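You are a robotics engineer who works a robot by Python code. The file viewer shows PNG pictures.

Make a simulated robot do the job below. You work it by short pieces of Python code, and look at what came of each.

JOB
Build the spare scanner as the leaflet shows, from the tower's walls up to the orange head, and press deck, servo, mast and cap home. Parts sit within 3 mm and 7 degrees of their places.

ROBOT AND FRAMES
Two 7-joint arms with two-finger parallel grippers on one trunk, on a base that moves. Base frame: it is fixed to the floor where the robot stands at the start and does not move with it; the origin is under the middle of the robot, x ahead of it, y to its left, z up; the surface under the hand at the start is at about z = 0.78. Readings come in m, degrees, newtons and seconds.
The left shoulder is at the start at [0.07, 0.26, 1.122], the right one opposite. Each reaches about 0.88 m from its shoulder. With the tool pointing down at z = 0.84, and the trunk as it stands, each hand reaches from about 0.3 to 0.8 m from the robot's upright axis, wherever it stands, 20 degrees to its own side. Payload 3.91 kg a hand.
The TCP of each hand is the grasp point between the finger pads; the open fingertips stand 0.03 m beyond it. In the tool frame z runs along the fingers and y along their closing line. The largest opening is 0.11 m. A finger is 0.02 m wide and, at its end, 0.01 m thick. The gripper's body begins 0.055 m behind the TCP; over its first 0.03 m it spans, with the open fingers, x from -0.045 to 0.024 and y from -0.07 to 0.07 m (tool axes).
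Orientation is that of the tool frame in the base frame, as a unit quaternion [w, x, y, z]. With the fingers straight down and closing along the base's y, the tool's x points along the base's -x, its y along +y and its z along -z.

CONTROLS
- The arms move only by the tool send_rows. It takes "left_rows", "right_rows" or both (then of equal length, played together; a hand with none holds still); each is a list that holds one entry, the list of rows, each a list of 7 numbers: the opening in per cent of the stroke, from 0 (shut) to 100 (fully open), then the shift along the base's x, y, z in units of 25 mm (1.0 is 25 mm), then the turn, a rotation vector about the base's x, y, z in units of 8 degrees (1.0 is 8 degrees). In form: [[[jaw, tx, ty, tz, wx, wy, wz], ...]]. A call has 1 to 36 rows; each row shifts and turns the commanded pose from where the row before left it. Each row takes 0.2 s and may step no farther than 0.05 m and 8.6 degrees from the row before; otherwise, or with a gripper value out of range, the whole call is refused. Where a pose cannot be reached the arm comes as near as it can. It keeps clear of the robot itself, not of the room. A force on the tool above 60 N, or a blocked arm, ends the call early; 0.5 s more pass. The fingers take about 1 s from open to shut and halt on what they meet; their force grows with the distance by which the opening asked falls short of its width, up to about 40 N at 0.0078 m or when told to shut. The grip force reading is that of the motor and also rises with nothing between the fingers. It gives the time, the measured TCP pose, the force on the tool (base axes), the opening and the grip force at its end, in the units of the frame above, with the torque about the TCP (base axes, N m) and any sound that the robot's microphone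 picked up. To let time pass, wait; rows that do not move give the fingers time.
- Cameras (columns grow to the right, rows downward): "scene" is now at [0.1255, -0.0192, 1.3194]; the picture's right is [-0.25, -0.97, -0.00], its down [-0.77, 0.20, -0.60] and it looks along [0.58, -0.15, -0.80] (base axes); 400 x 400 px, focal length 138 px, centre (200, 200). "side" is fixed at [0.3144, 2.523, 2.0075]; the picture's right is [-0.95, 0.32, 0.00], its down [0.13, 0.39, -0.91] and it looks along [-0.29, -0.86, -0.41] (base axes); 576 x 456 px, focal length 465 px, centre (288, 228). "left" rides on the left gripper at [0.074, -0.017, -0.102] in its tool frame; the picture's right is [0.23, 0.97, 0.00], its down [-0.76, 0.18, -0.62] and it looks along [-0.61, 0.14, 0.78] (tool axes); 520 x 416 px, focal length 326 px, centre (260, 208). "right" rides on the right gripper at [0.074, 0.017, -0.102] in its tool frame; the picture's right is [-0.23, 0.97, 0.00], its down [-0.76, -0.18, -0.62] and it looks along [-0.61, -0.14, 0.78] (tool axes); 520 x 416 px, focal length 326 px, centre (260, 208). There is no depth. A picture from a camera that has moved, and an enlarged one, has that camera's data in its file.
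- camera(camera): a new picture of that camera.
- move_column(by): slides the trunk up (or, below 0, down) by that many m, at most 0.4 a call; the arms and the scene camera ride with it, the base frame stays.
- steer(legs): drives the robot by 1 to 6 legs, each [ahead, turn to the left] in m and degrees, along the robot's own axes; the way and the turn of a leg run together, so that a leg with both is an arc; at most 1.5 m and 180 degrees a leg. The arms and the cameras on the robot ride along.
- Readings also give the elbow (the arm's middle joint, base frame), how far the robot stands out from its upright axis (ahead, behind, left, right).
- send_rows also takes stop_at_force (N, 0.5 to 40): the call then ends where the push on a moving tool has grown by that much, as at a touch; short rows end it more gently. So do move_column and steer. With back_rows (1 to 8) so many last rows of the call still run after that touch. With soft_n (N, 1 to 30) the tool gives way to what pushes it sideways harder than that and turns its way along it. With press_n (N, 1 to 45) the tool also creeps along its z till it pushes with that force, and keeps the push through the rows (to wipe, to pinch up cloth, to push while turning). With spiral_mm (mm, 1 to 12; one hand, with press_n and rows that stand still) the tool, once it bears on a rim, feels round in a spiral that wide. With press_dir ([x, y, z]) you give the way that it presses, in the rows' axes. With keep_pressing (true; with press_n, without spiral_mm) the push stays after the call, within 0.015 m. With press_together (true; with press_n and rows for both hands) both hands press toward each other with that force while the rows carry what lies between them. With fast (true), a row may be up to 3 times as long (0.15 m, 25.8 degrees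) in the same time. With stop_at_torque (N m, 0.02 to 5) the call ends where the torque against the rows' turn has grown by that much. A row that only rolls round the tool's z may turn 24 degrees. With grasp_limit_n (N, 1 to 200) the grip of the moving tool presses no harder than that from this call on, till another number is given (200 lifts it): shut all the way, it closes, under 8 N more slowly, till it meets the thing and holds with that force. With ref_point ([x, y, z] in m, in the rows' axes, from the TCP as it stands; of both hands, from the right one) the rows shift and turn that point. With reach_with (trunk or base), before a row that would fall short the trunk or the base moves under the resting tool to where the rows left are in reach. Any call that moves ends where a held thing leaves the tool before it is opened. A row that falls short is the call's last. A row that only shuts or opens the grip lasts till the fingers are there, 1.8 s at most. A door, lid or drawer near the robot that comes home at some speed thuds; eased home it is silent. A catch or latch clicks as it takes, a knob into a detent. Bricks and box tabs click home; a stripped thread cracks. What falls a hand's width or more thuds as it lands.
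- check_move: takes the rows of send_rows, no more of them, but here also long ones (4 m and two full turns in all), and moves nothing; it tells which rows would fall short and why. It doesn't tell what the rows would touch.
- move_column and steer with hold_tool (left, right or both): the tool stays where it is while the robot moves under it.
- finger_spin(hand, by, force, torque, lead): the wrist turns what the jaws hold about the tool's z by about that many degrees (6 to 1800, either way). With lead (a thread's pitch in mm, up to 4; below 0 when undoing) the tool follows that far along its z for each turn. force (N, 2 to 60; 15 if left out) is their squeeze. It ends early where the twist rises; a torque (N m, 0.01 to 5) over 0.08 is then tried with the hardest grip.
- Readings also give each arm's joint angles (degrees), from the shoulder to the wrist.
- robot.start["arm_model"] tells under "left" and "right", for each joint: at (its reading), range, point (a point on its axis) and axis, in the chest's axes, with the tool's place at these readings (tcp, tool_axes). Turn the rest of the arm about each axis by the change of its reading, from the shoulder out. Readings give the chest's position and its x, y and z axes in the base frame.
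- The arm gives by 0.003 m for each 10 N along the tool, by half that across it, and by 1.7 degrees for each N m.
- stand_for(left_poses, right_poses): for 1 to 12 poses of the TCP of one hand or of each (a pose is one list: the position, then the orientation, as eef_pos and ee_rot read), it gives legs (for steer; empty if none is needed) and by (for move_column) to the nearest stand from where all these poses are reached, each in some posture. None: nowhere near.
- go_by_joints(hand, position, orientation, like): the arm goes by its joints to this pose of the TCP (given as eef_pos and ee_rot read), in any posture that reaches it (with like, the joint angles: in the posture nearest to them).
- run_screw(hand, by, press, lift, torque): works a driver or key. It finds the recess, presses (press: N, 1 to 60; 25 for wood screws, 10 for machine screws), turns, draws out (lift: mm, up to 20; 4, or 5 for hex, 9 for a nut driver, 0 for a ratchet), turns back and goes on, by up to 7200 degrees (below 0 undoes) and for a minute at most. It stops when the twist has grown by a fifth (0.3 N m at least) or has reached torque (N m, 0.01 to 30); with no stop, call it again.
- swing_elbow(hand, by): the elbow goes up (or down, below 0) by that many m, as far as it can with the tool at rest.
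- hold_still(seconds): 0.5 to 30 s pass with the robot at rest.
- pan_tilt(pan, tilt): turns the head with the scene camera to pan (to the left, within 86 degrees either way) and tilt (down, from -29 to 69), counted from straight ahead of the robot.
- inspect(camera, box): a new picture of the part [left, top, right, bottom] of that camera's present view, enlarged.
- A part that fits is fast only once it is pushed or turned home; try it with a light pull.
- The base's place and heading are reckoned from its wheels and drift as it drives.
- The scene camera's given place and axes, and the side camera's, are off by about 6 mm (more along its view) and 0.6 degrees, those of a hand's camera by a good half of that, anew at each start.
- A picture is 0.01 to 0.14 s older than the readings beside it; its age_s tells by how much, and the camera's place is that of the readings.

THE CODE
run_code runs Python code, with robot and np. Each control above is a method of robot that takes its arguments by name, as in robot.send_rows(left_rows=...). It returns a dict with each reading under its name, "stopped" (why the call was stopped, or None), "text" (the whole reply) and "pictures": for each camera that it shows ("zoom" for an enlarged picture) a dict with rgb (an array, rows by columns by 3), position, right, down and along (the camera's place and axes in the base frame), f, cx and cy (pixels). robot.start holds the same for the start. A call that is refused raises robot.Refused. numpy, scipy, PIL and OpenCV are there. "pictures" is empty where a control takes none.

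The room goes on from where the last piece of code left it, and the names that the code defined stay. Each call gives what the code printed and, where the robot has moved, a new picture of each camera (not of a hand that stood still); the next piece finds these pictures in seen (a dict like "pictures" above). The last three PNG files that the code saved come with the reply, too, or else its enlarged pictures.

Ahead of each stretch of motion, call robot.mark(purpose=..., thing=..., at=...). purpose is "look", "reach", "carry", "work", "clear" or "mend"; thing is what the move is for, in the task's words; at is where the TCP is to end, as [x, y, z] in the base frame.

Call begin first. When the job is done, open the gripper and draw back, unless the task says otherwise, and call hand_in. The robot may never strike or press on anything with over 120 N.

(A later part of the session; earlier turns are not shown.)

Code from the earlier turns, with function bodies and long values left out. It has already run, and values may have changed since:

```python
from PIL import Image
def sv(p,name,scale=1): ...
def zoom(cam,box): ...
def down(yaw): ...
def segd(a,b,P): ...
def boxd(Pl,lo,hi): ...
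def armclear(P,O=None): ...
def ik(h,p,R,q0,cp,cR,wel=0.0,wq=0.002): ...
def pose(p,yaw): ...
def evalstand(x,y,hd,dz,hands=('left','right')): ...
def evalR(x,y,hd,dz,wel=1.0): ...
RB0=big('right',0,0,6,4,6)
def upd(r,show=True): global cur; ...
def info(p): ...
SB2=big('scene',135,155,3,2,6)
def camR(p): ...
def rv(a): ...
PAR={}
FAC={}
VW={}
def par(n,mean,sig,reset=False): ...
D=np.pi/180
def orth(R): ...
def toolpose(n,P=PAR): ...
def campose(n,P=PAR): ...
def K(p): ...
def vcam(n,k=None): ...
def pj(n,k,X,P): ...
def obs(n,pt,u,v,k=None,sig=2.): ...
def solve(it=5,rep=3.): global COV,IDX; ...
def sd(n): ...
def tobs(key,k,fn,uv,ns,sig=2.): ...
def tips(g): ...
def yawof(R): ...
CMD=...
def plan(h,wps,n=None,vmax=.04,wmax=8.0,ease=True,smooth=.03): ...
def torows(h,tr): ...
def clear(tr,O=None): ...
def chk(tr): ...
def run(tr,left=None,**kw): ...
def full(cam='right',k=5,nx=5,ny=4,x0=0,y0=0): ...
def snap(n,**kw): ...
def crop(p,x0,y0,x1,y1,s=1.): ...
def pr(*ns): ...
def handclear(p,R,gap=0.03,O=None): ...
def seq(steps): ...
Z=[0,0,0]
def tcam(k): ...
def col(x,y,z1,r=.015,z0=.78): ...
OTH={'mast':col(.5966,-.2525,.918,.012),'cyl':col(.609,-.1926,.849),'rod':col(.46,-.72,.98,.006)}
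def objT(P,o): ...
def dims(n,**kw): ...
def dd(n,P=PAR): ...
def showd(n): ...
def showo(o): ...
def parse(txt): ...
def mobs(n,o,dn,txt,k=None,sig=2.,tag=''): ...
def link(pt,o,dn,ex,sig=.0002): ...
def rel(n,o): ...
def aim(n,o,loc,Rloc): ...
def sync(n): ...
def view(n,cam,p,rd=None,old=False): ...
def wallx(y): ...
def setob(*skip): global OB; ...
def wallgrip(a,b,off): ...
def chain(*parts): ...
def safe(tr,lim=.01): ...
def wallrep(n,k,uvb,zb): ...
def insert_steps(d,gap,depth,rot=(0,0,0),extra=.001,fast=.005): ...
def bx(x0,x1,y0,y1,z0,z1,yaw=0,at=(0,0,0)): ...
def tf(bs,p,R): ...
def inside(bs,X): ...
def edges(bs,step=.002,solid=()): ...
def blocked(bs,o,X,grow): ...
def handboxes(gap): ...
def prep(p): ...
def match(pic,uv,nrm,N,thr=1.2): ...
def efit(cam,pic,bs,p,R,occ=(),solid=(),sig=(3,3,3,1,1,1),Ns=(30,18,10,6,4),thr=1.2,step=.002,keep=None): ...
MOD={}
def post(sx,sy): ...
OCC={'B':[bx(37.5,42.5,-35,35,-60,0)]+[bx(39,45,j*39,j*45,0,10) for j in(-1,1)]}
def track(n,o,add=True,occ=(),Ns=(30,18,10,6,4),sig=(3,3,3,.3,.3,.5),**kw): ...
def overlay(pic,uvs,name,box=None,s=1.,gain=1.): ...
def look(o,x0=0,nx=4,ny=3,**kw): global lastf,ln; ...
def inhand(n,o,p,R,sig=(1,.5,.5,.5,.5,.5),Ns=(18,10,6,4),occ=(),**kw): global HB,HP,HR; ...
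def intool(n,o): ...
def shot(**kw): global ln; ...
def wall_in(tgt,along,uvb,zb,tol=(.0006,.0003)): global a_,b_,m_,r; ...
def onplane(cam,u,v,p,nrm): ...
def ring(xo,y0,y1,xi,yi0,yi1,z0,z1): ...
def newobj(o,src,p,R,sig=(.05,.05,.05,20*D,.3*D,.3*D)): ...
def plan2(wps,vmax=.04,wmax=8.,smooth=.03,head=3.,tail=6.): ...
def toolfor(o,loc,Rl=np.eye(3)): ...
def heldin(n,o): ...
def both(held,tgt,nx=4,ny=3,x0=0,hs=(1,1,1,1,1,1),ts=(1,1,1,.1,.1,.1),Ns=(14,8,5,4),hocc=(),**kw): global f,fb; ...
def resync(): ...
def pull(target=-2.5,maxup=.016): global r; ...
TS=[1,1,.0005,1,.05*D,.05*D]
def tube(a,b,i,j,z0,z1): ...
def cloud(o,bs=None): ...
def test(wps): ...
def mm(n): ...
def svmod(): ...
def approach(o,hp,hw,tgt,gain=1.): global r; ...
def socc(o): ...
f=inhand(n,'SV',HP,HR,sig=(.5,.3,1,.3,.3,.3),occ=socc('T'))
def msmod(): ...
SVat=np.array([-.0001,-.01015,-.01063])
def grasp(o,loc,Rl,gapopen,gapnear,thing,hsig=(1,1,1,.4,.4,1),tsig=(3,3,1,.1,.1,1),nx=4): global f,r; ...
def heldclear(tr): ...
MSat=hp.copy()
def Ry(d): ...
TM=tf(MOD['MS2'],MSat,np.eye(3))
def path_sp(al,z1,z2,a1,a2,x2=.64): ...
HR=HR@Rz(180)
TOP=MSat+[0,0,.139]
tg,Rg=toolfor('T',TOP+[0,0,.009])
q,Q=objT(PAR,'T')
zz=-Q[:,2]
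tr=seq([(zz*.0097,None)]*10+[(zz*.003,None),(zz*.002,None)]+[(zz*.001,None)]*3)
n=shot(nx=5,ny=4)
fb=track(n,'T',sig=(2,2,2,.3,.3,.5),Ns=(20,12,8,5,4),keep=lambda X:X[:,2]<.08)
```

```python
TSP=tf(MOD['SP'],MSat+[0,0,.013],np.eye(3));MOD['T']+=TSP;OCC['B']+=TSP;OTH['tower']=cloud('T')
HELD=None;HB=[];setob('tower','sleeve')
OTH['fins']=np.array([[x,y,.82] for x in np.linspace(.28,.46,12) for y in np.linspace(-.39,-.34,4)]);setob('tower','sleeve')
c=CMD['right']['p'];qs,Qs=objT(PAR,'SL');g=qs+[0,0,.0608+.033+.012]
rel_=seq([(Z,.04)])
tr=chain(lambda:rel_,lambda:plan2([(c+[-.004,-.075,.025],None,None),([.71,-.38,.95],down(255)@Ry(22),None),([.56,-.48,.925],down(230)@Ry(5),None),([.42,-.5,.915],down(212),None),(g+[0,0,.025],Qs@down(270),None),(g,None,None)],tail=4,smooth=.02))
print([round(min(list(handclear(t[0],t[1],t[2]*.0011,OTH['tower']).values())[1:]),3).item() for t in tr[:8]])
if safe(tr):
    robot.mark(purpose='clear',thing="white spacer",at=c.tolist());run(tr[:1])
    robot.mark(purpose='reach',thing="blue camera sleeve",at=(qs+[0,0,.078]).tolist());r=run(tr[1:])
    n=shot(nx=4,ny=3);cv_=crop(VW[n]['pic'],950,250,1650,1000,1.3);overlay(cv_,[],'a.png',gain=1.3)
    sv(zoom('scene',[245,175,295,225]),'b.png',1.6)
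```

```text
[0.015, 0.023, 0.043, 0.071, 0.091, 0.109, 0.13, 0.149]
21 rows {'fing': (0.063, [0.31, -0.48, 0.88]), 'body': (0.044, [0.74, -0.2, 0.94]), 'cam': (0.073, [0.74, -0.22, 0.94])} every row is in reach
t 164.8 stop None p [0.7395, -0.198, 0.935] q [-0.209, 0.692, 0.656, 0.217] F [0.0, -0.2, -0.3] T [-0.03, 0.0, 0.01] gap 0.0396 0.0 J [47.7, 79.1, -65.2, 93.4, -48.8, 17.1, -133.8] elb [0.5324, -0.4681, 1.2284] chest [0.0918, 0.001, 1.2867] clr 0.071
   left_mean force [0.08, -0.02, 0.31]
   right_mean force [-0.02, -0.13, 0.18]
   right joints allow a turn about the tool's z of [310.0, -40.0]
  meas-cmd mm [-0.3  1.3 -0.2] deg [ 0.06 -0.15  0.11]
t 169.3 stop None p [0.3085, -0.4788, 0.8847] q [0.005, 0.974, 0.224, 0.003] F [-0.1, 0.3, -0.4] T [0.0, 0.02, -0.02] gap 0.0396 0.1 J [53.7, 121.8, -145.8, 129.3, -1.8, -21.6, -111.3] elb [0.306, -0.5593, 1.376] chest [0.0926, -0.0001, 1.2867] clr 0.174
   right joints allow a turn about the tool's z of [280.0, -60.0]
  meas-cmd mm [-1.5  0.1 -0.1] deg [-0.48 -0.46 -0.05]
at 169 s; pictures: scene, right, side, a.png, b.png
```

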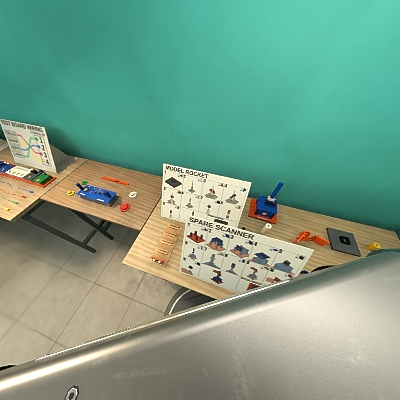

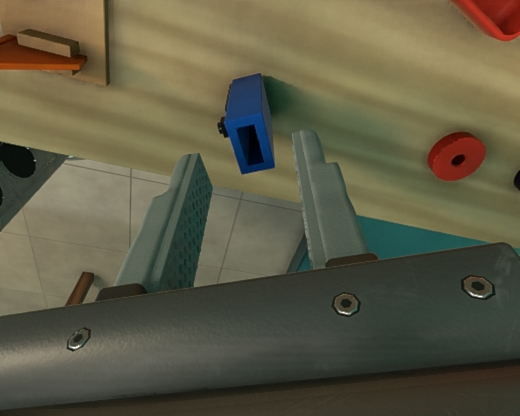

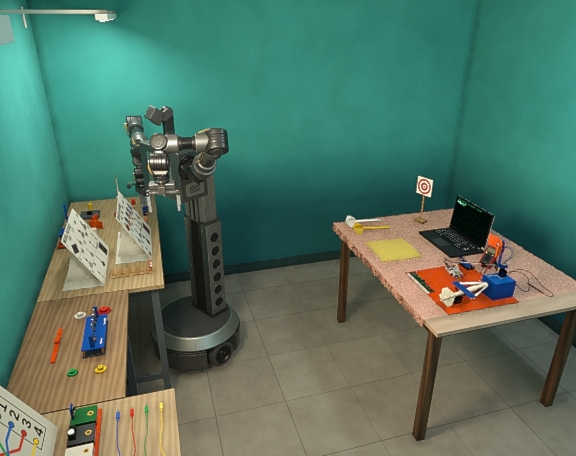

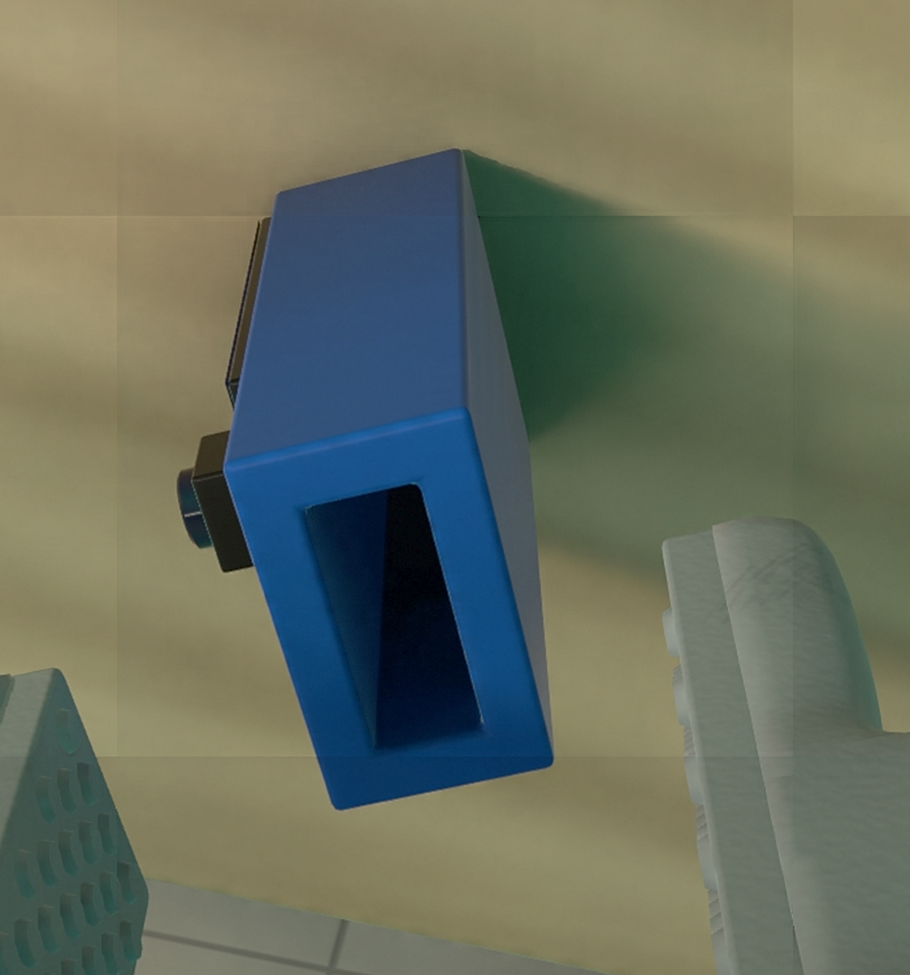

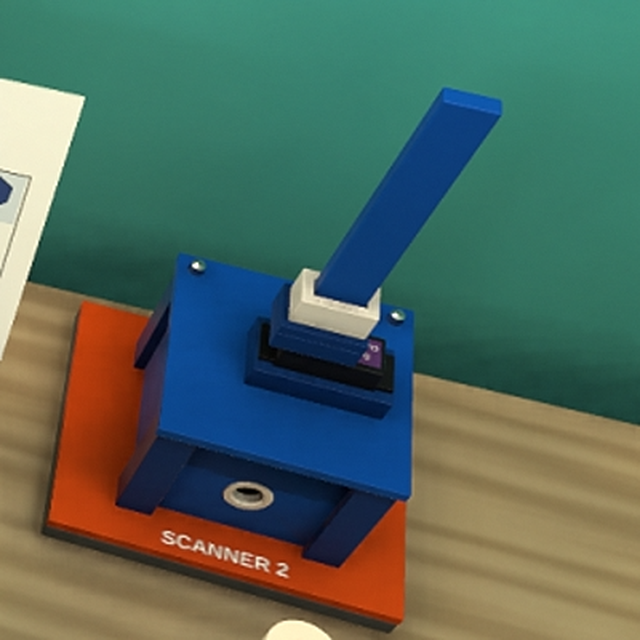

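```python
dims('dL',a=(8.85,.2),b=(14.9,.2),h=(60,10),i=(4.5,1),j=(10.5,1))
mobs(ln,'SL','dL','-a,b,h:223,465;a,b,h:467,406;a,-b,h:554,766;-a,-b,h:335,812;-a,b,0:277,192;a,b,0:460,148;-i,j,h:305,509;i,j,h:420,482;i,-j,h:483,728;-i,-j,h:375,750',K(cv_))
solve();showo('SL');showd('dL');sync(ln);d=mm('dL');MOD['SL']=tube(d['a'],d['b'],d['i'],d['j'],0,d['h']);OCC['SL']=[bx(-9,-10.7,-12,12,1,40)]
qs,Qs=objT(PAR,'SL');print('board top',(onplane(vcam(ln,K(cv_)),232,383,qs+Qs@[0,.013,0],Qs[:,1])-qs)@Qs)
ok=grasp('SL',[0,0,d['h']/1e3+.018],down(270),.032,.024,'blue camera sleeve',hsig=(1,1,1,.3,.3,.5),tsig=(3,3,.5,.1,.1,1))
overlay(VW[ln]['pic'],[f['uv']],'a.png',(950,300,1600,1200),.8,1.2)
c=CMD['right']['p'];HELD=([-.016,-.018,.017],[.016,.018,HP[2]]);del OTH['sleeve'];setob()
tg,Rg=toolfor('T',TOP+[0,0,.010]);print(tg)
tr=plan2([(c+[0,0,.05],None,None),([.42,-.5,.935],down(212),None),([.56,-.47,.95],down(235),None),([.69,-.37,1.0],down(255),None),([.735,-.27,1.125],Rg,None),(tg+[0,0,.022],None,None),(tg,None,None)],tail=5,smooth=.02)
safe(tr);print(heldclear(tr))
```

```text
right mount mm [ 4.66 -2.69  5.21] deg [-0.19 -0.04 -0.23] sd [0.03 0.03 0.03 0.01 0.01 0.01]
SL [ 0.3098 -0.4786  0.7791] yaw,tilt [-63.8   -0.01  -0.  ] sd [0.33 0.46 0.44 0.21 0.05 0.05]
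dL {'a': (8.78, 0.07), 'b': (14.81, 0.09), 'h': (60.98, 0.4), 'i': (4.25, 0.07), 'j': (10.19, 0.09)}
board top [-0.0103  0.013   0.0408]
shift mm [  0.88  -0.28 -26.63] turn [0.44 0.51 0.35]
t 170.6 stop None p [0.3095, -0.477, 0.8588] q [-0.002, 0.973, 0.229, -0.003] F [-0.8, -0.3, -0.3] T [-0.01, -0.01, -0.02] gap 0.0327 0.0 J [72.0, 130.1, -146.6, 125.6, -21.0, -22.0, -113.0] elb [0.2341, -0.566, 1.3369] chest [0.091, -0.0009, 1.2882] clr 0.151
   right joints allow a turn about the tool's z of [280.0, -60.0]
  meas-cmd mm [-0.2  1.6  0.7] deg [0.15 0.39 0.29]
  efit vis 117 ok 110 good 109 rms 1.08 shift [-0.34  0.68  0.57] [-0.03  0.    0.09]
right mount mm [ 4.66 -2.69  5.21] deg [-0.19 -0.04 -0.23] sd [0.03 0.03 0.03 0.01 0.01 0.01]
  view r59 reading error mm [0.05 0.41 0.75]
  tcp in part [-0.291   0.1551 78.9336]
t 171.8 stop None p [0.3101, -0.4784, 0.8593] q [-0.002, 0.973, 0.229, -0.003] F [-0.3, 0.0, -1.3] T [-0.03, 0.0, -0.04] gap 0.0168 39.8 J [72.0, 130.1, -146.6, 125.4, -20.9, -21.7, -113.1] elb [0.2341, -0.566, 1.3369] chest [0.0914, -0.0008, 1.2882] clr 0.152
   left_mean force [-0.2, 0.0, 0.04]
   right_mean force [-0.07, -0.12, 0.33]
   right joints allow a turn about the tool's z of [280.0, -60.0]
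  meas-cmd mm [ 0.2 -0.2  0.8] deg [-0.07  0.11  0.07]
  efit vis 82 ok 80 good 78 rms 0.92 shift [ 0.03 -0.67 -0.12] [ 0.48 -0.05  0.02]
  in hand [ 0.0536 -0.2146 78.811 ] [[-0.0033, 1.0, -0.0013], [1.0, 0.0033, 0.0026], [0.0026, -0.0013, -1.0]]
[ 0.7394 -0.1846  1.1119]
23 rows {'fing': (0.059, [0.74, -0.18, 1.11]), 'body': (0.045, [0.74, -0.18, 1.11]), 'cam': (0.073, [0.74, -0.19, 1.13]), 'held': (0.01, [0.74, -0.18, 1.11])} right hand would fall short: row 14 (row 14: joint 5 at its end (1 is at the shoulder); short by 0.016 m and 2.0 degrees; another posture of the arm reaches the last pose; with reach_with the robot looks for a place from which the rows are in reach)
[0.066, 0.066, 0.071, 0.08, 0.089, 0.09, 0.074, 0.045, 0.039, 0.049, 0.06, 0.071, 0.082, 0.104, 0.124, 0.106, 0.081, 0.058, 0.033, 0.03, 0.024, 0.014, 0.01]
at 172 s; pictures: scene, right, side, a.png
```

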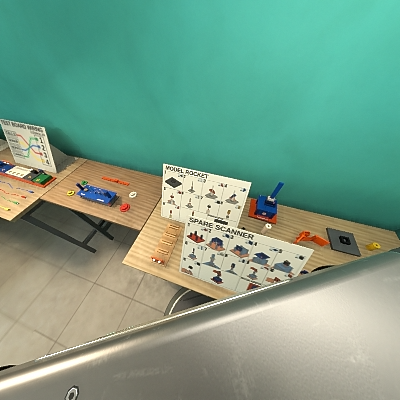

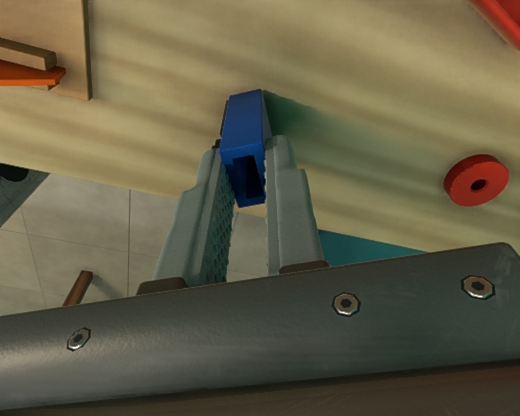

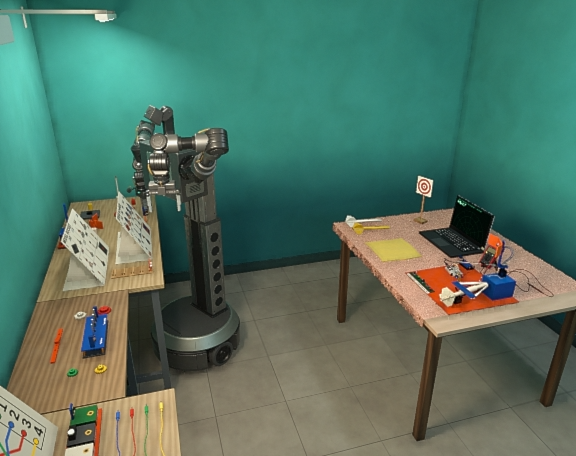

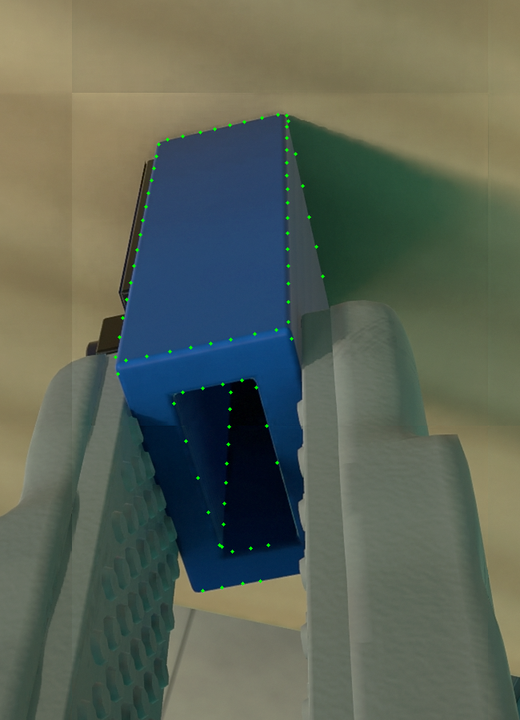

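```python
def first_ok(cands,lim=.009):
    for w in cands:
        tr=w() if callable(w) else plan2(w,tail=5,smooth=.02)
        if safe(tr,lim):return tr
tr=first_ok([[(c+[0,0,.05],None,None),([.42,-.52,.93],down(212),None),([.58,-.50,.945],down(235),None),([x1,y1,z1],down(255),None),([.745,y2,z2],Rg,None),([.742,-.24,1.125],None,None),(tg+[0,0,.02],None,None),(tg,None,None)] for x1,y1,z1,y2,z2 in[(.72,-.4,.96,-.29,1.03),(.74,-.4,.95,-.28,.99),(.72,-.36,.95,-.26,1.0)]])
if tr:
    print(heldclear(tr))
    if min(heldclear(tr)[:-3])>.02:
        robot.mark(purpose='carry',thing="blue camera sleeve",at=tg.tolist());r=run(tr)
        hp,hw=both('SL','T',hs=(.5,.3,.3,.2,.2,.3),ts=(2,2,2,.3,.3,.5),Ns=(20,12,8,5,4))
        overlay(VW[ln]['pic'],[f['uv'],fb['uv']],'a.png',(850,0,1750,800),1.2,1.3)
```

```text
24 rows {'fing': (0.059, [0.74, -0.18, 1.11]), 'body': (0.037, [0.74, -0.3, 1.03]), 'cam': (0.063, [0.74, -0.32, 1.01]), 'held': (0.01, [0.74, -0.18, 1.11])} every row is in reach
[0.066, 0.066, 0.075, 0.09, 0.105, 0.108, 0.077, 0.047, 0.033, 0.036, 0.039, 0.043, 0.051, 0.073, 0.095, 0.094, 0.084, 0.063, 0.044, 0.031, 0.027, 0.023, 0.014, 0.01]
t 177.4 stop None p [0.7377, -0.186, 1.1118] q [0.001, 0.726, 0.688, 0.002] F [-0.4, -0.4, -0.6] T [0.03, -0.03, 0.02] gap 0.0168 39.6 J [128.9, 59.2, -131.0, 103.1, -79.5, 16.7, -108.6] elb [0.5936, -0.3727, 1.4093] chest [0.0913, -0.0007, 1.2879] clr 0.073
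   right joints allow a turn about the tool's z of [280.0, -60.0]
  meas-cmd mm [-1.7 -1.4 -0.1] deg [ 0.21  0.04 -0.07]
  efit vis 82 ok 78 good 76 rms 0.93 shift [ 0.11 -0.01 -0.05] [0.03 0.05 0.07]
  in hand [ 0.1591 -0.2212 78.7632] [[-0.0044, 1.0, -0.0021], [1.0, 0.0044, 0.0031], [0.0031, -0.0021, -1.0]]
  efit vis 382 ok 375 good 373 rms 1.24 shift [ 0.06 -1.22  1.07] [ 0.4  -0.05 -0.02]
right mount mm [ 4.65 -2.69  5.21] deg [-0.18 -0.04 -0.23] sd [0.03 0.03 0.03 0.01 0.01 0.01]
  held part at mm [ -1.03   0.18 176.3 ] deg [ 0.13  0.13 -0.21]
at 177 s; pictures: scene, right, side, a.png
```

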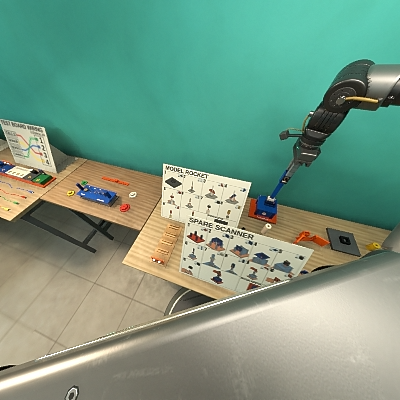

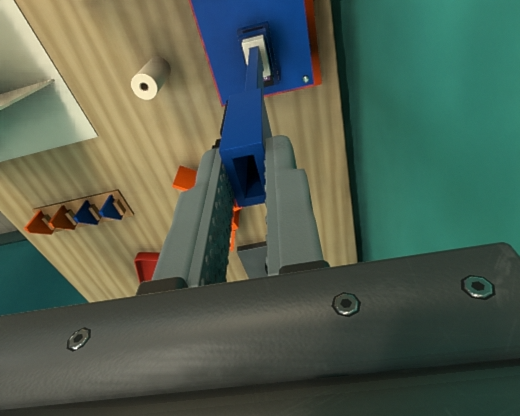

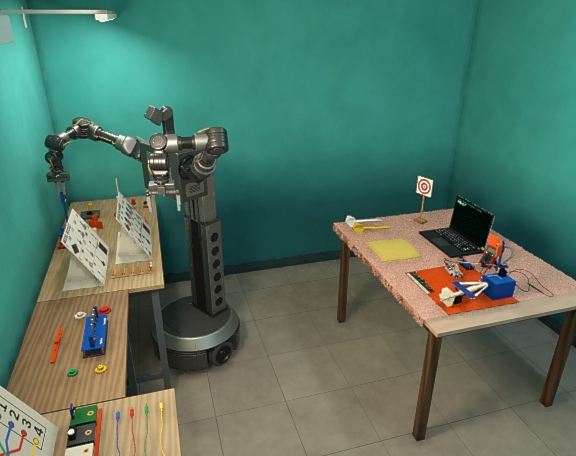

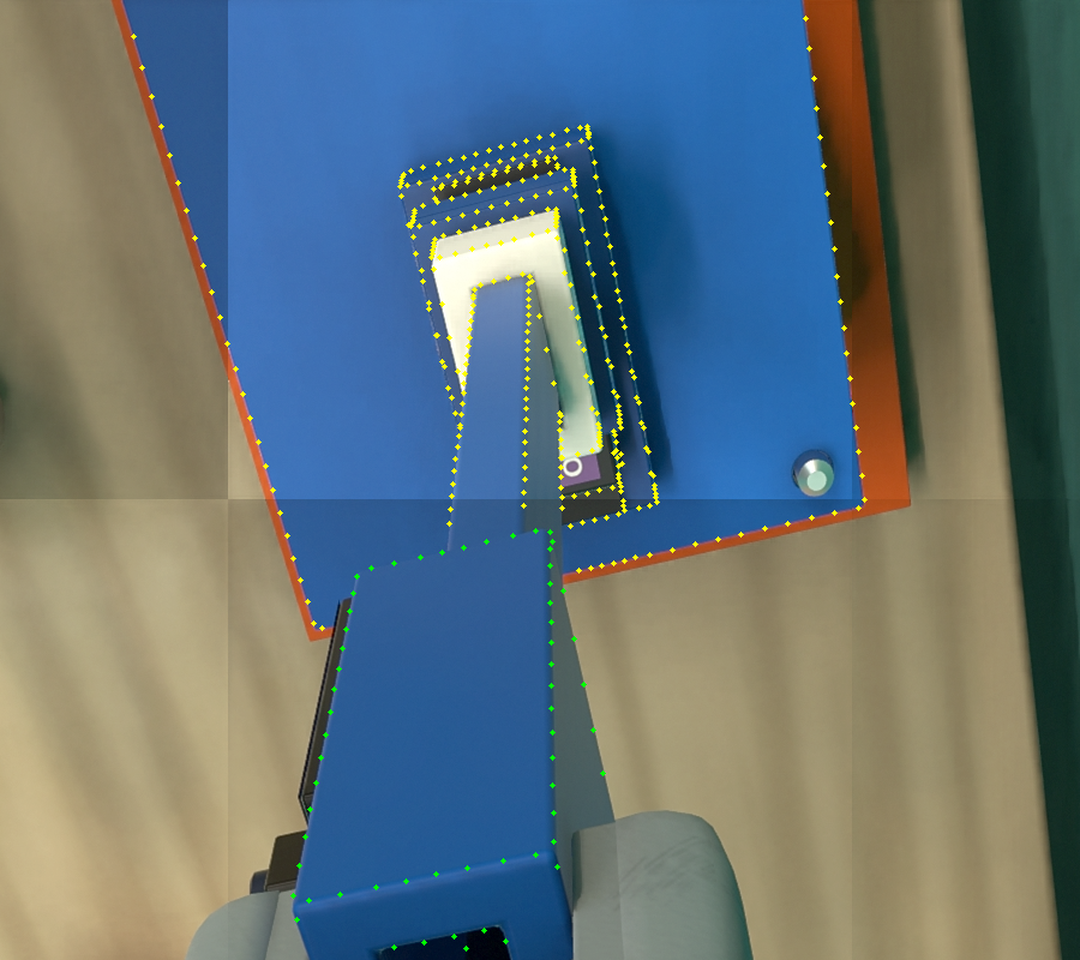

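```python
q,Q=objT(PAR,'T');newobj('MA',None,q+Q@TOP,Q,(.002,.002,.0006,.5*D,.4*D,.4*D))
MOD['MA']=tf(MOD['MS2'],np.array([0,0,-.139]),np.eye(3));OCC['MA']=tf(MOD['SP'],np.array([0,0,-.126]),np.eye(3))
def foot(P):
    a,A=objT(P,'MA');b,B_=objT(P,'T');return (a+A@[0,0,-.139]-b-B_@MSat)/[.0001,.0001,.0004]
FAC['foot']=(foot,['MA','T'])
MOD['T']=MOD['DK']+tf(MOD['SV'],SVat,np.eye(3));OCC['T']=TM+TSP
keepHB=HB;HB=[bx(-22,12,-9,9,18,47)]
for n in('r53','r54','r55'):track(n,'T',sig=(1,1,1,.1,.1,.1),Ns=(8,5,4))
for n in('r56','r57'):track(n,'T',sig=(1,1,1,.1,.1,.1),Ns=(8,5,4))
HB=[]
track('r56','MA',keep=lambda X:X[:,2]>-.006,sig=(1,1,.5,.1,.1,.3),Ns=(14,8,5,4));track('r57','MA',keep=lambda X:X[:,2]>-.1,sig=(1,1,1,.3,.3,.3),Ns=(40,24,14,8,6))
HB=keepHB;track(ln,'T',sig=(1,1,1,.1,.1,.1),Ns=(8,5,4));track(ln,'MA',sig=(1,1,.5,.3,.3,.3),Ns=(8,5,4));solve();showo('MA');showo('T');sync(ln)
q,Q=objT(PAR,'T');print((objT(PAR,'MA')[0]-q)@Q*1e3)
hp,hw=heldin(ln,'MA')
def both2(held,**kw):
    global f,fb
    n=shot(nx=4,ny=3);f=inhand(n,held,HP,HR,sig=(.2,.2,.1,.1,.1,.2),Ns=(10,6,4));track(n,'T',sig=(2,2,2,.1,.1,.2),Ns=(20,12,8,5,4));solve(2)
    fb=track(n,'MA',sig=(1,1,.5,.2,.2,.3),Ns=(10,6,4),**kw);solve(3);sync(n);return heldin(n,'MA')
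approach('MA',hp,hw,[0,0,.002],gain=.7);hp,hw=both2('SL')
Image.new('RGB',(8,8)).save('a.png')
```

```text
efit vis 52 ok 52 good 52 rms 0.22 shift [-0.01 -0.   -0.02] [-0. -0.  0.]
  efit vis 55 ok 55 good 55 rms 0.22 shift [-0.   -0.01  0.03] [ 0. -0. -0.]
  efit vis 53 ok 53 good 53 rms 0.26 shift [-0.02 -0.02  0.26] [-0.    0.    0.01]
  efit vis 55 ok 55 good 55 rms 0.24 shift [-0.    0.01 -0.07] [-0.    0.    0.01]
  efit vis 61 ok 60 good 60 rms 0.66 shift [ 0.04  0.02 -0.05] [-0.    0.01 -0.01]
  efit vis 27 ok 26 good 26 rms 0.68 shift [ 0.01 -0.02  0.05] [ 0.    0.   -0.01]
  efit vis 96 ok 90 good 73 rms 0.96 shift [ 0.35 -0.05  0.54] [-0.08  0.22 -0.11]
  efit vis 180 ok 176 good 176 rms 1.02 shift [-0.03  0.19  0.16] [ 0.    0.01 -0.  ]
  efit vis 121 ok 120 good 119 rms 1.23 shift [-0.12 -0.25 -0.  ] [ 0.08 -0.02  0.02]
right mount mm [ 4.65 -2.69  5.21] deg [-0.18 -0.04 -0.23] sd [0.03 0.03 0.03 0.01 0.01 0.01]
MA [ 0.7397 -0.185   1.0234] yaw,tilt [-3.24 -0.04 -0.05] sd [0.16 0.18 0.19 0.1  0.06 0.05]
T [ 0.7399 -0.1849  0.8556] yaw,tilt [-3.19 -0.13 -0.12] sd [0.11 0.11 0.13 0.03 0.06 0.06]
[  0.1434  -0.5298 167.7903]
  held part at mm [-1.19  0.03  8.59] deg [ 0.21  0.05 -0.16]
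t 178.3 stop None p [0.7391, -0.1838, 1.1041] q [0.001, 0.725, 0.688, 0.003] F [0.0, 1.3, 0.1] T [0.01, 0.01, 0.0] gap 0.0168 39.9 J [127.9, 59.2, -131.0, 102.7, -78.7, 16.0, -108.7] elb [0.595, -0.3725, 1.4019] chest [0.0911, -0.0005, 1.2879] clr 0.071
   right joints allow a turn about the tool's z of [280.0, -60.0]
  meas-cmd mm [-0.2  1.2 -0.1] deg [ 0.28 -0.11  0.02]
  efit vis 82 ok 80 good 79 rms 0.88 shift [ 0.02 -0.01 -0.  ] [0.01 0.01 0.02]
  in hand [ 0.1784 -0.2274 78.7586] [[-0.0047, 1.0, -0.0023], [1.0, 0.0047, 0.0033], [0.0033, -0.0023, -1.0]]
  efit vis 184 ok 181 good 180 rms 0.94 shift [-0.51  0.08  0.04] [0.01 0.01 0.05]
right mount mm [ 4.66 -2.69  5.21] deg [-0.18 -0.04 -0.23] sd [0.03 0.03 0.03 0.01 0.01 0.01]
  efit vis 111 ok 111 good 108 rms 1.17 shift [0.05 0.01 0.02] [ 0.03 -0.01 -0.02]
right mount mm [ 4.66 -2.69  5.21] deg [-0.18 -0.04 -0.23] sd [0.03 0.03 0.03 0.01 0.01 0.01]
  held part at mm [0.49 1.12 1.92] deg [ 0.2  -0.09 -0.12]
at 178 s; pictures: scene, right, side, a.png
```

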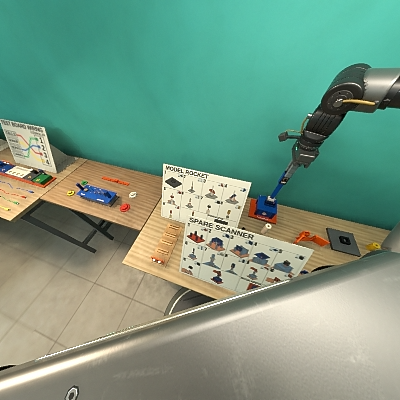

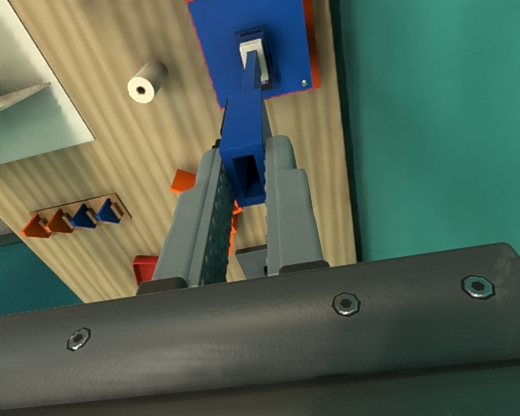

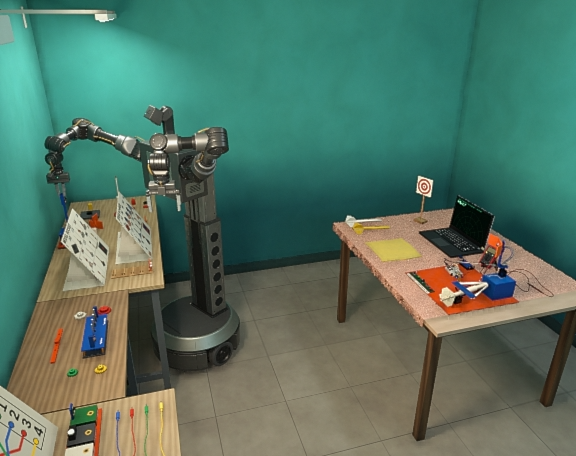

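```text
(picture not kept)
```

```python
qa,Qa=objT(PAR,'MA')
r=run(seq([(Qa@[-.00045,-.00105,-.0007],None),([0,0,-.0005],None)]));hp,hw=both2('SL')
def thread(hp,depth=.018,g=.7):
    global r
    tr=seq([(Qa@[-hp[0]*g,-hp[1]*g,-.0002],None),([0,0,-max(hp[2]-.0002,.0003)],None)]+[([0,0,-.0008],None)]*3+[([0,0,-.0015],None),([0,0,-.003],None)]+[([0,0,-(depth-.007)/2],None)]*2)
    r=run(tr,stop_at_force=5)
if np.abs(hp[:2]).max()<.0009:
    thread(hp);hp,hw=both2('SL')
Image.new('RGB',(8,8)).save('a.png')
```

```text
t 179.1 stop None p [0.7405, -0.1851, 1.1033] q [0.001, 0.725, 0.688, 0.003] F [-0.5, 0.3, -0.4] T [-0.01, 0.01, 0.0] gap 0.0168 39.8 J [127.9, 59.3, -131.0, 103.0, -78.7, 15.9, -108.6] elb [0.5942, -0.3727, 1.407] chest [0.0912, -0.0004, 1.2879] clr 0.072
   right joints allow a turn about the tool's z of [280.0, -60.0]
  meas-cmd mm [1.  0.1 0.5] deg [0.13 0.01 0.1 ]
  efit vis 82 ok 80 good 78 rms 0.88 shift [ 0.01  0.01 -0.01] [0.   0.01 0.02]
  in hand [ 0.1892 -0.2215 78.7533] [[-0.005, 1.0, -0.0024], [1.0, 0.005, 0.0033], [0.0034, -0.0024, -1.0]]
  efit vis 179 ok 175 good 175 rms 1.04 shift [ 0.77  0.29 -0.11] [0.01 0.01 0.04]
right mount mm [ 4.65 -2.69  5.21] deg [-0.18 -0.04 -0.23] sd [0.03 0.03 0.03 0.01 0.01 0.01]
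  efit vis 114 ok 109 good 109 rms 1.26 shift [-0.06 -0.11 -0.01] [ 0.03 -0.05  0.02]
right mount mm [ 4.65 -2.69  5.21] deg [-0.18 -0.04 -0.23] sd [0.03 0.03 0.03 0.01 0.01 0.01]
  held part at mm [0.01 0.49 1.41] deg [ 0.15  0.05 -0.14]
t 181.4 stop None p [0.7386, -0.185, 1.0837] q [0.002, 0.726, 0.688, 0.003] F [0.5, -0.4, 0.1] T [-0.03, -0.07, -0.01] gap 0.0168 39.7 J [125.4, 60.0, -131.0, 103.5, -76.7, 13.8, -108.0] elb [0.5968, -0.3748, 1.3909] chest [0.0914, -0.0005, 1.2879] clr 0.072
   right joints allow a turn about the tool's z of [280.0, -60.0]
  meas-cmd mm [-1.   0.1 -0.5] deg [ 0.07 -0.18  0.  ]
  efit vis 82 ok 81 good 78 rms 0.75 shift [ 0.    0.   -0.01] [0.   0.01 0.01]
  in hand [ 0.19   -0.2172 78.7466] [[-0.0052, 1.0, -0.0025], [1.0, 0.0053, 0.0034], [0.0034, -0.0025, -1.0]]
  efit vis 185 ok 182 good 180 rms 0.96 shift [-0.51 -0.01 -0.26] [0.01 0.01 0.03]
right mount mm [ 4.65 -2.69  5.21] deg [-0.18 -0.04 -0.23] sd [0.03 0.03 0.03 0.01 0.01 0.01]
  efit vis 99 ok 97 good 96 rms 1.06 shift [-0.1   0.01  0.02] [-0.   -0.07 -0.  ]
right mount mm [ 4.65 -2.69  5.21] deg [-0.18 -0.04 -0.23] sd [0.03 0.03 0.03 0.01 0.01 0.01]
  held part at mm [ -0.33   0.22 -18.06] deg [ 0.16 -0.1  -0.19]
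at 181 s; pictures: scene, right, side, a.png
```

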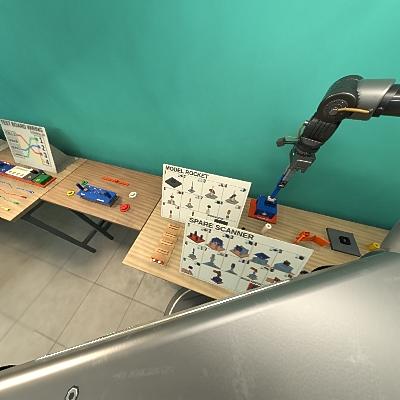

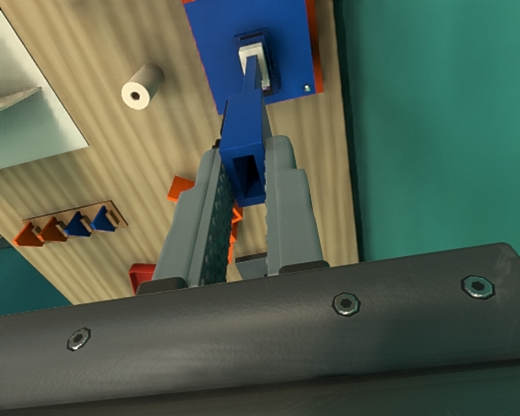

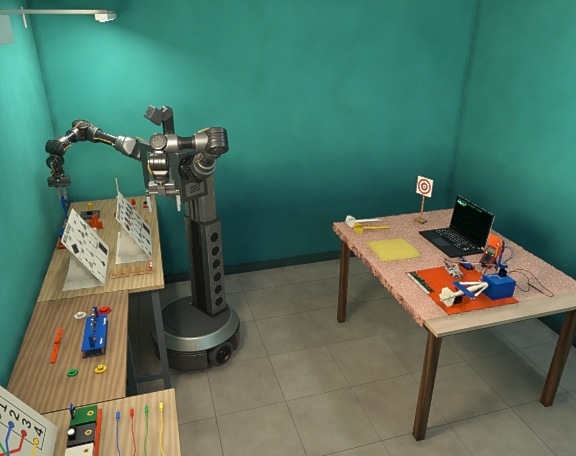

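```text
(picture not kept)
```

```python
qa,Qa=objT(PAR,'MA');zz=-Qa[:,2]
tr=seq([(zz*.0098+Qa@[.0001,-.0001,0],None,(-.08,.05,.1))]+[(zz*.0098,None)]*8+[(zz*.003,None),(zz*.002,None)]+[(zz*.001,None)]*3)
robot.mark(purpose='carry',thing="blue camera sleeve",at=(tr[-1][0]+[0,0,.001]).tolist());r=run(tr,stop_at_force=5)
n=shot(nx=4,ny=3);fb=track(n,'T',sig=(2,2,2,.3,.3,.5),Ns=(20,12,8,5,4));solve(3);sync(n);hp,hw=heldin(n,'MA')
cH=crop(RB0,920,800,1640,1320,1.5);cH2=crop(SB2,930,440,1180,570,3.6)
im=Image.new('RGB',(1980,780));im.paste(Image.fromarray(cH['rgb']),(0,0));im.paste(Image.fromarray(cH2['rgb']),(1080,0));im.save('a.png')
```

```text
t 186.1 stop stopped in row 12 (right hand): the force on the tool changed by as much as was asked; the commanded pose now lies on the row's line, as far along as the tool got p [0.7396, -0.1854, 0.9912] q [0.003, 0.726, 0.688, 0.003] F [-0.2, 0.5, 0.5] T [0.0, -0.02, 0.01] gap 0.0168 39.8 J [109.0, 61.3, -125.9, 101.2, -69.5, 4.7, -109.0] elb [0.6124, -0.3663, 1.3377] chest [0.0911, -0.0003, 1.2883] clr 0.060
   right joints allow a turn about the tool's z of [280.0, -60.0]
   stopped in row 12 (right hand) the force on the tool changed by as much as was asked; the commanded pose now lies on the row's line, as far along as the tool got
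  meas-cmd mm [ 0.3 -0.3  3.4] deg [ 0.07 -0.14 -0.05]
  STOPPED, command reset
  efit vis 175 ok 175 good 175 rms 0.65 shift [ 0.59 -0.42 -0.71] [0.08 0.1  0.05]
right mount mm [ 4.65 -2.69  5.21] deg [-0.18 -0.04 -0.23] sd [0.03 0.03 0.03 0.01 0.01 0.01]
  held part at mm [  -0.1     0.23 -109.76] deg [ 0.09 -0.22 -0.22]
at 186 s; pictures: scene, right, side, a.png
```

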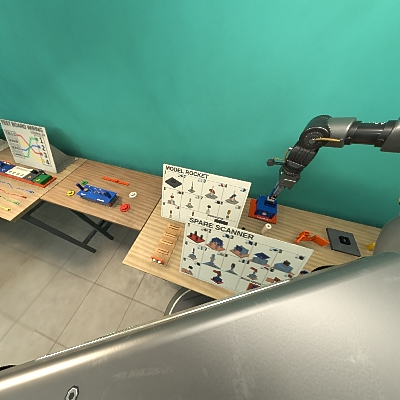

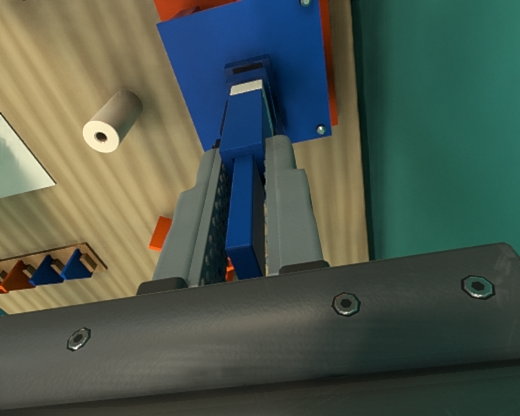

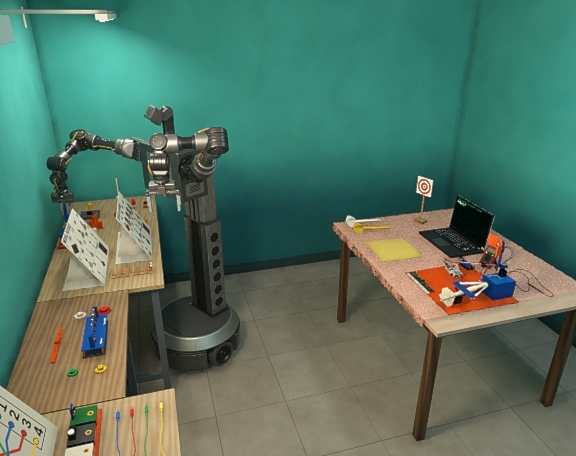

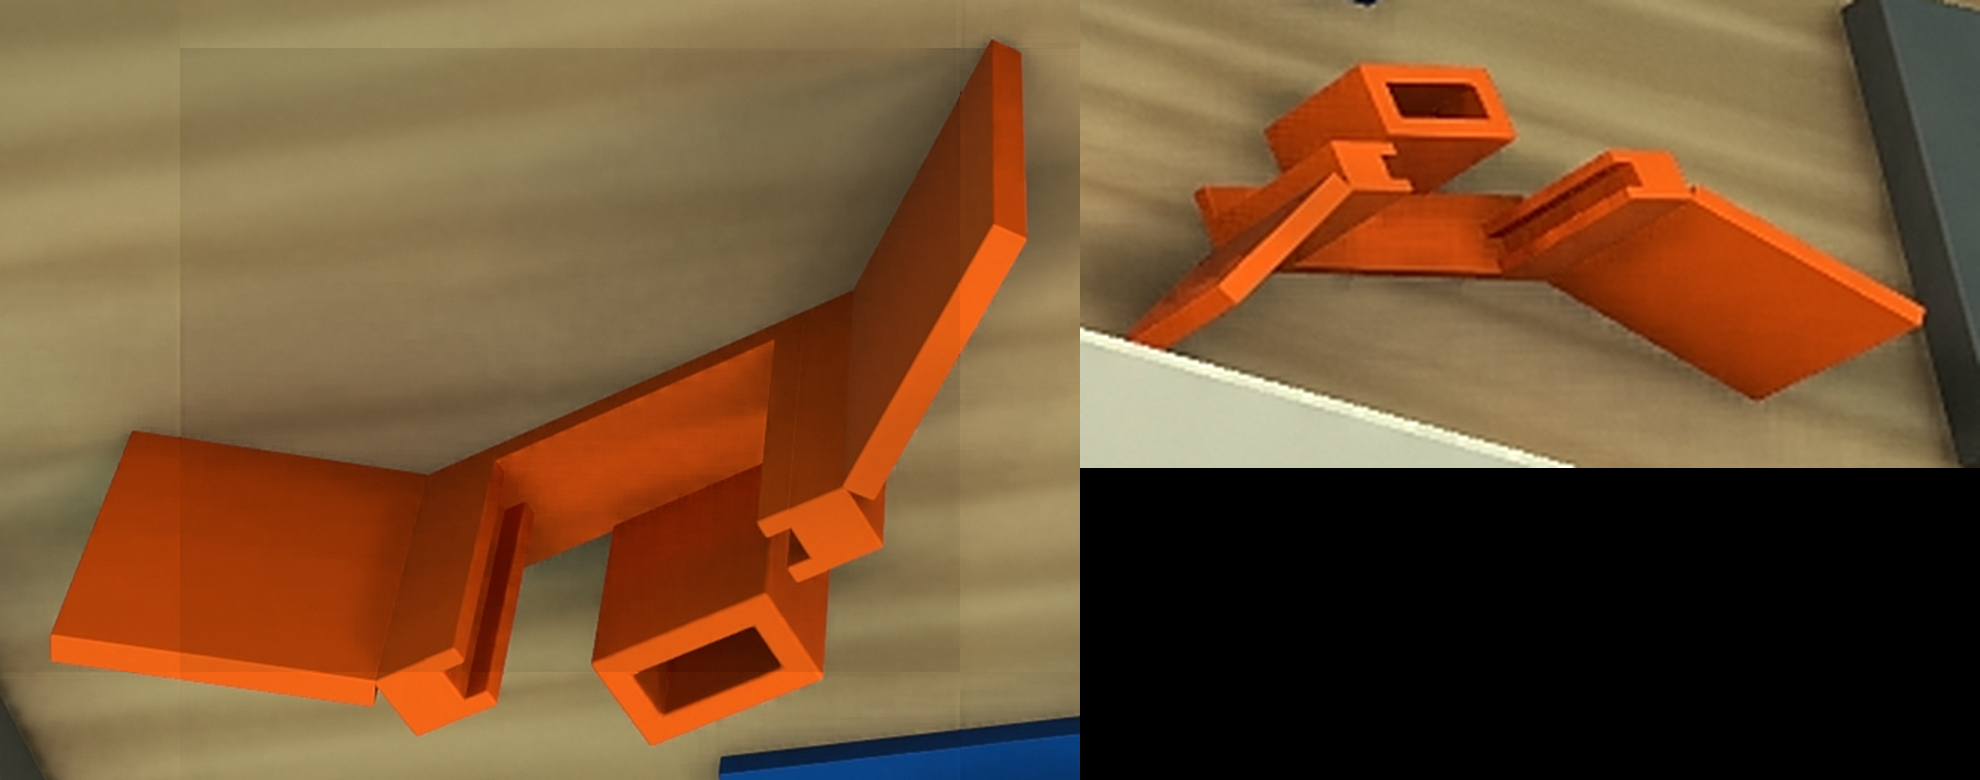

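```python
par('H',[.6426,-.3914,.779,11*D,0,0],TS)
dims('dH',a=(8.8,.1),b=(14.85,.1),i=(4.3,.1),j=(10.3,.1),hs=(40,4),hp=(52,4),f=(27,3),r=(15,3),yi=(24,3),yo=(38,3),gc=(21,3),w=(3,1),yd=(28,3),tf=(5,2),wx=(55,9),wy=(75,9))
mobs('r0','H','dH','''-a,-b,hs:591,662;-a,b,hs:767,593;a,b,hs:824,677;a,-b,hs:651,746;-i,-j,hs:633,673;-i,j,hs:755,626;i,j,hs:782,667;i,-j,hs:662,715
-f,-yo,hp:377,681;-f,-yi,hp:455,648;-r,-yi,hp:497,703;-r,-yo,hp:417,736;-gc-w,-yi,hp:465,661;-gc-w,-yd,hp:443,670;-gc+w,-yd,hp:466,699;-gc+w,-yi,hp:487,690
-f,yi,hp:757,523;-f,yo,hp:845,486;-r,yo,hp:883,545;-r,yi,hp:796,582;-gc-w,yi,hp:767,538;-gc-w,yd,hp:791,528;-gc+w,yd,hp:811,558
-f,-yo,0:429,474;-f,yo,0:853,291;-f,-yi,tf:496,461;-f,yi,tf:774,340;-wx,-wy,hp:52,634;-wx,-wy,0:132,431;-wx,wy,hp:995,225;-wx,wy,0:992,39''',K(cH))
mobs('s2','H','dH','a,b,hs:282,65;a,-b,hs:405,68;-a,-b,hs:437,137;-a,b,hs:308,135;-r,yo,hp:251,141;-f,yi,hp:333,190;-r,-yo,hp:590,152;-f,-yo,hp:613,198;-r,-yi,hp:529,151;-wx,-wy,hp:842,327;-wx,-wy,0:678,401',K(cH2),4)
link('headsock','H','dH','0,0,hs',.0004)
solve();showo('H');showd('dH');sync(ln)
def hmod():
    d=mm('dH');g_=lambda e:eval(e,dict(d));m=tube(d['a'],d['b'],d['i'],d['j'],0,d['hs'])+[bx(-d['f'],-d['a'],-d['yo'],d['yo'],0,d['tf'])]
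    for s_ in(-1,1):
        m+=[bx(-d['f'],-d['r'],s_*d['yd'],s_*d['yo'],d['tf'],d['hp']),bx(-d['f'],-d['gc']-d['w'],s_*d['yi'],s_*d['yd'],d['tf'],d['hp']),bx(-d['r'],-d['gc']+d['w'],s_*d['yi'],s_*d['yd'],d['tf'],d['hp'])]
        v=np.array([d['f']-d['wx'],s_*(d['wy']-d['yo'])]);m.append(bx(0,np.linalg.norm(v),0,-s_*5,0,d['hp'],np.degrees(np.arctan2(v[1],v[0])),(-d['f'],s_*d['yo'],0)))
    MOD['H']=m
hmod()
SLz=-.111;OCC['MA']+=tf(MOD['SL']+OCC['SL'],np.array([0,0,SLz]),np.eye(3));OCC['T']+=tf(MOD['SL']+[bx(-9,-18,-12,12,1,40)],TOP+[0,0,SLz],np.eye(3))
OTH['tower']=np.vstack([cloud('T'),cloud('T',OCC['T'])]);HELD=None;HB=[];setob('tower','head')
c=CMD['right']['p'];qh,Qh=objT(PAR,'H');g=qh+[0,0,.052+.033+.006]
rel_=seq([(Z,.04)])
tr=chain(lambda:rel_,lambda:plan2([(c+[-.004,-.08,.008],None,None),([.69,-.35,.96],Qh@down(270),None),(g+[0,0,.04],None,.036),(g,None,None)],tail=4,smooth=.02))
print([round(min(list(handclear(t[0],t[1],t[2]*.0011,OTH['tower']).values())[1:]),3).item() for t in tr[:10]])
if safe(tr):
    robot.mark(purpose='clear',thing="blue camera sleeve",at=c.tolist());run(tr[:1])
    robot.mark(purpose='reach',thing="orange head",at=(qh+[0,0,.05]).tolist());r=run(tr[1:])
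    n=look('H',sig=(3,3,.5,.1,.1,1));print(rel(n,'H'));overlay(VW[n]['pic'],[lastf[0]['uv']],'a.png',(400,0,1700,1248),.9,1.1)
    sv(zoom('scene',[245,175,295,225]),'b.png',1.6)
```

```text
right mount mm [ 4.65 -2.69  5.21] deg [-0.18 -0.04 -0.23] sd [0.03 0.03 0.03 0.01 0.01 0.01]
H [ 0.6431 -0.3915  0.7792] yaw,tilt [13.96 -0.01 -0.  ] sd [0.46 0.32 0.46 0.12 0.05 0.05]
dH {'a': (8.81, 0.09), 'b': (14.85, 0.08), 'i': (4.31, 0.09), 'j': (10.3, 0.08), 'hs': (39.37, 0.36), 'hp': (51.51, 0.29), 'f': (27.66, 0.22), 'r': (16.44, 0.24), 'yi': (24.58, 0.11), 'yo': (38.07, 0.14), 'gc': (22.0, 0.22), 'w': (2.94, 0.12), 'yd': (28.32, 0.16), 'tf': (4.77, 0.46), 'wx': (55.26, 0.25), 'wy': (74.53, 0.2)}
[0.024, 0.025, 0.027, 0.043, 0.055, 0.045, 0.062, 0.087, 0.11, 0.112]
12 rows {'fing': (0.079, [0.74, -0.21, 0.99]), 'body': (0.045, [0.74, -0.18, 0.99]), 'cam': (0.073, [0.74, -0.18, 0.99])} every row is in reach
t 186.6 stop None p [0.7386, -0.1867, 0.992] q [0.003, 0.726, 0.688, 0.003] F [-0.1, 0.3, 1.1] T [0.0, 0.0, -0.05] gap 0.0394 0.1 J [109.0, 61.5, -126.0, 101.3, -69.5, 4.6, -109.1] elb [0.6122, -0.371, 1.3385] chest [0.0911, -0.0007, 1.2883] clr 0.073
   left_mean force [0.26, 0.32, -0.11]
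   right_mean force [0.25, 0.67, -0.03]
   right joints allow a turn about the tool's z of [280.0, -60.0]
  meas-cmd mm [-0.7 -1.8 -0.3] deg [0.07 0.02 0.08]
t 189.2 stop None p [0.6422, -0.3921, 0.871] q [0.0, 0.615, 0.788, -0.003] F [1.0, -0.1, -0.2] T [0.0, 0.04, -0.02] gap 0.0359 0.1 J [92.2, 90.4, -126.7, 101.9, -56.4, -6.8, -154.8] elb [0.4865, -0.5081, 1.2705] chest [0.0909, -0.0005, 1.2876] clr 0.149
   right joints allow a turn about the tool's z of [320.0, -10.0]
  meas-cmd mm [-0.9 -0.6  0.8] deg [-0.26  0.21  0.1 ]
  efit vis 358 ok 325 good 315 rms 1.21 shift [-0.08 -0.9   0.25] [ 0.01 -0.01  0.26]
right mount mm [ 4.65 -2.69  5.21] deg [-0.18 -0.04 -0.23] sd [0.03 0.03 0.03 0.01 0.01 0.01]
  view r66 reading error mm [-0.08 -0.72  0.3 ]
(array([-0.0004,  0.0001,  0.0915]), array([[ 0.003 ,  1.    , -0.0047],
       [ 1.    , -0.003 , -0.0035],
       [-0.0035, -0.0047, -1.    ]]))
at 189 s; pictures: scene, right, side, a.png, b.png
```

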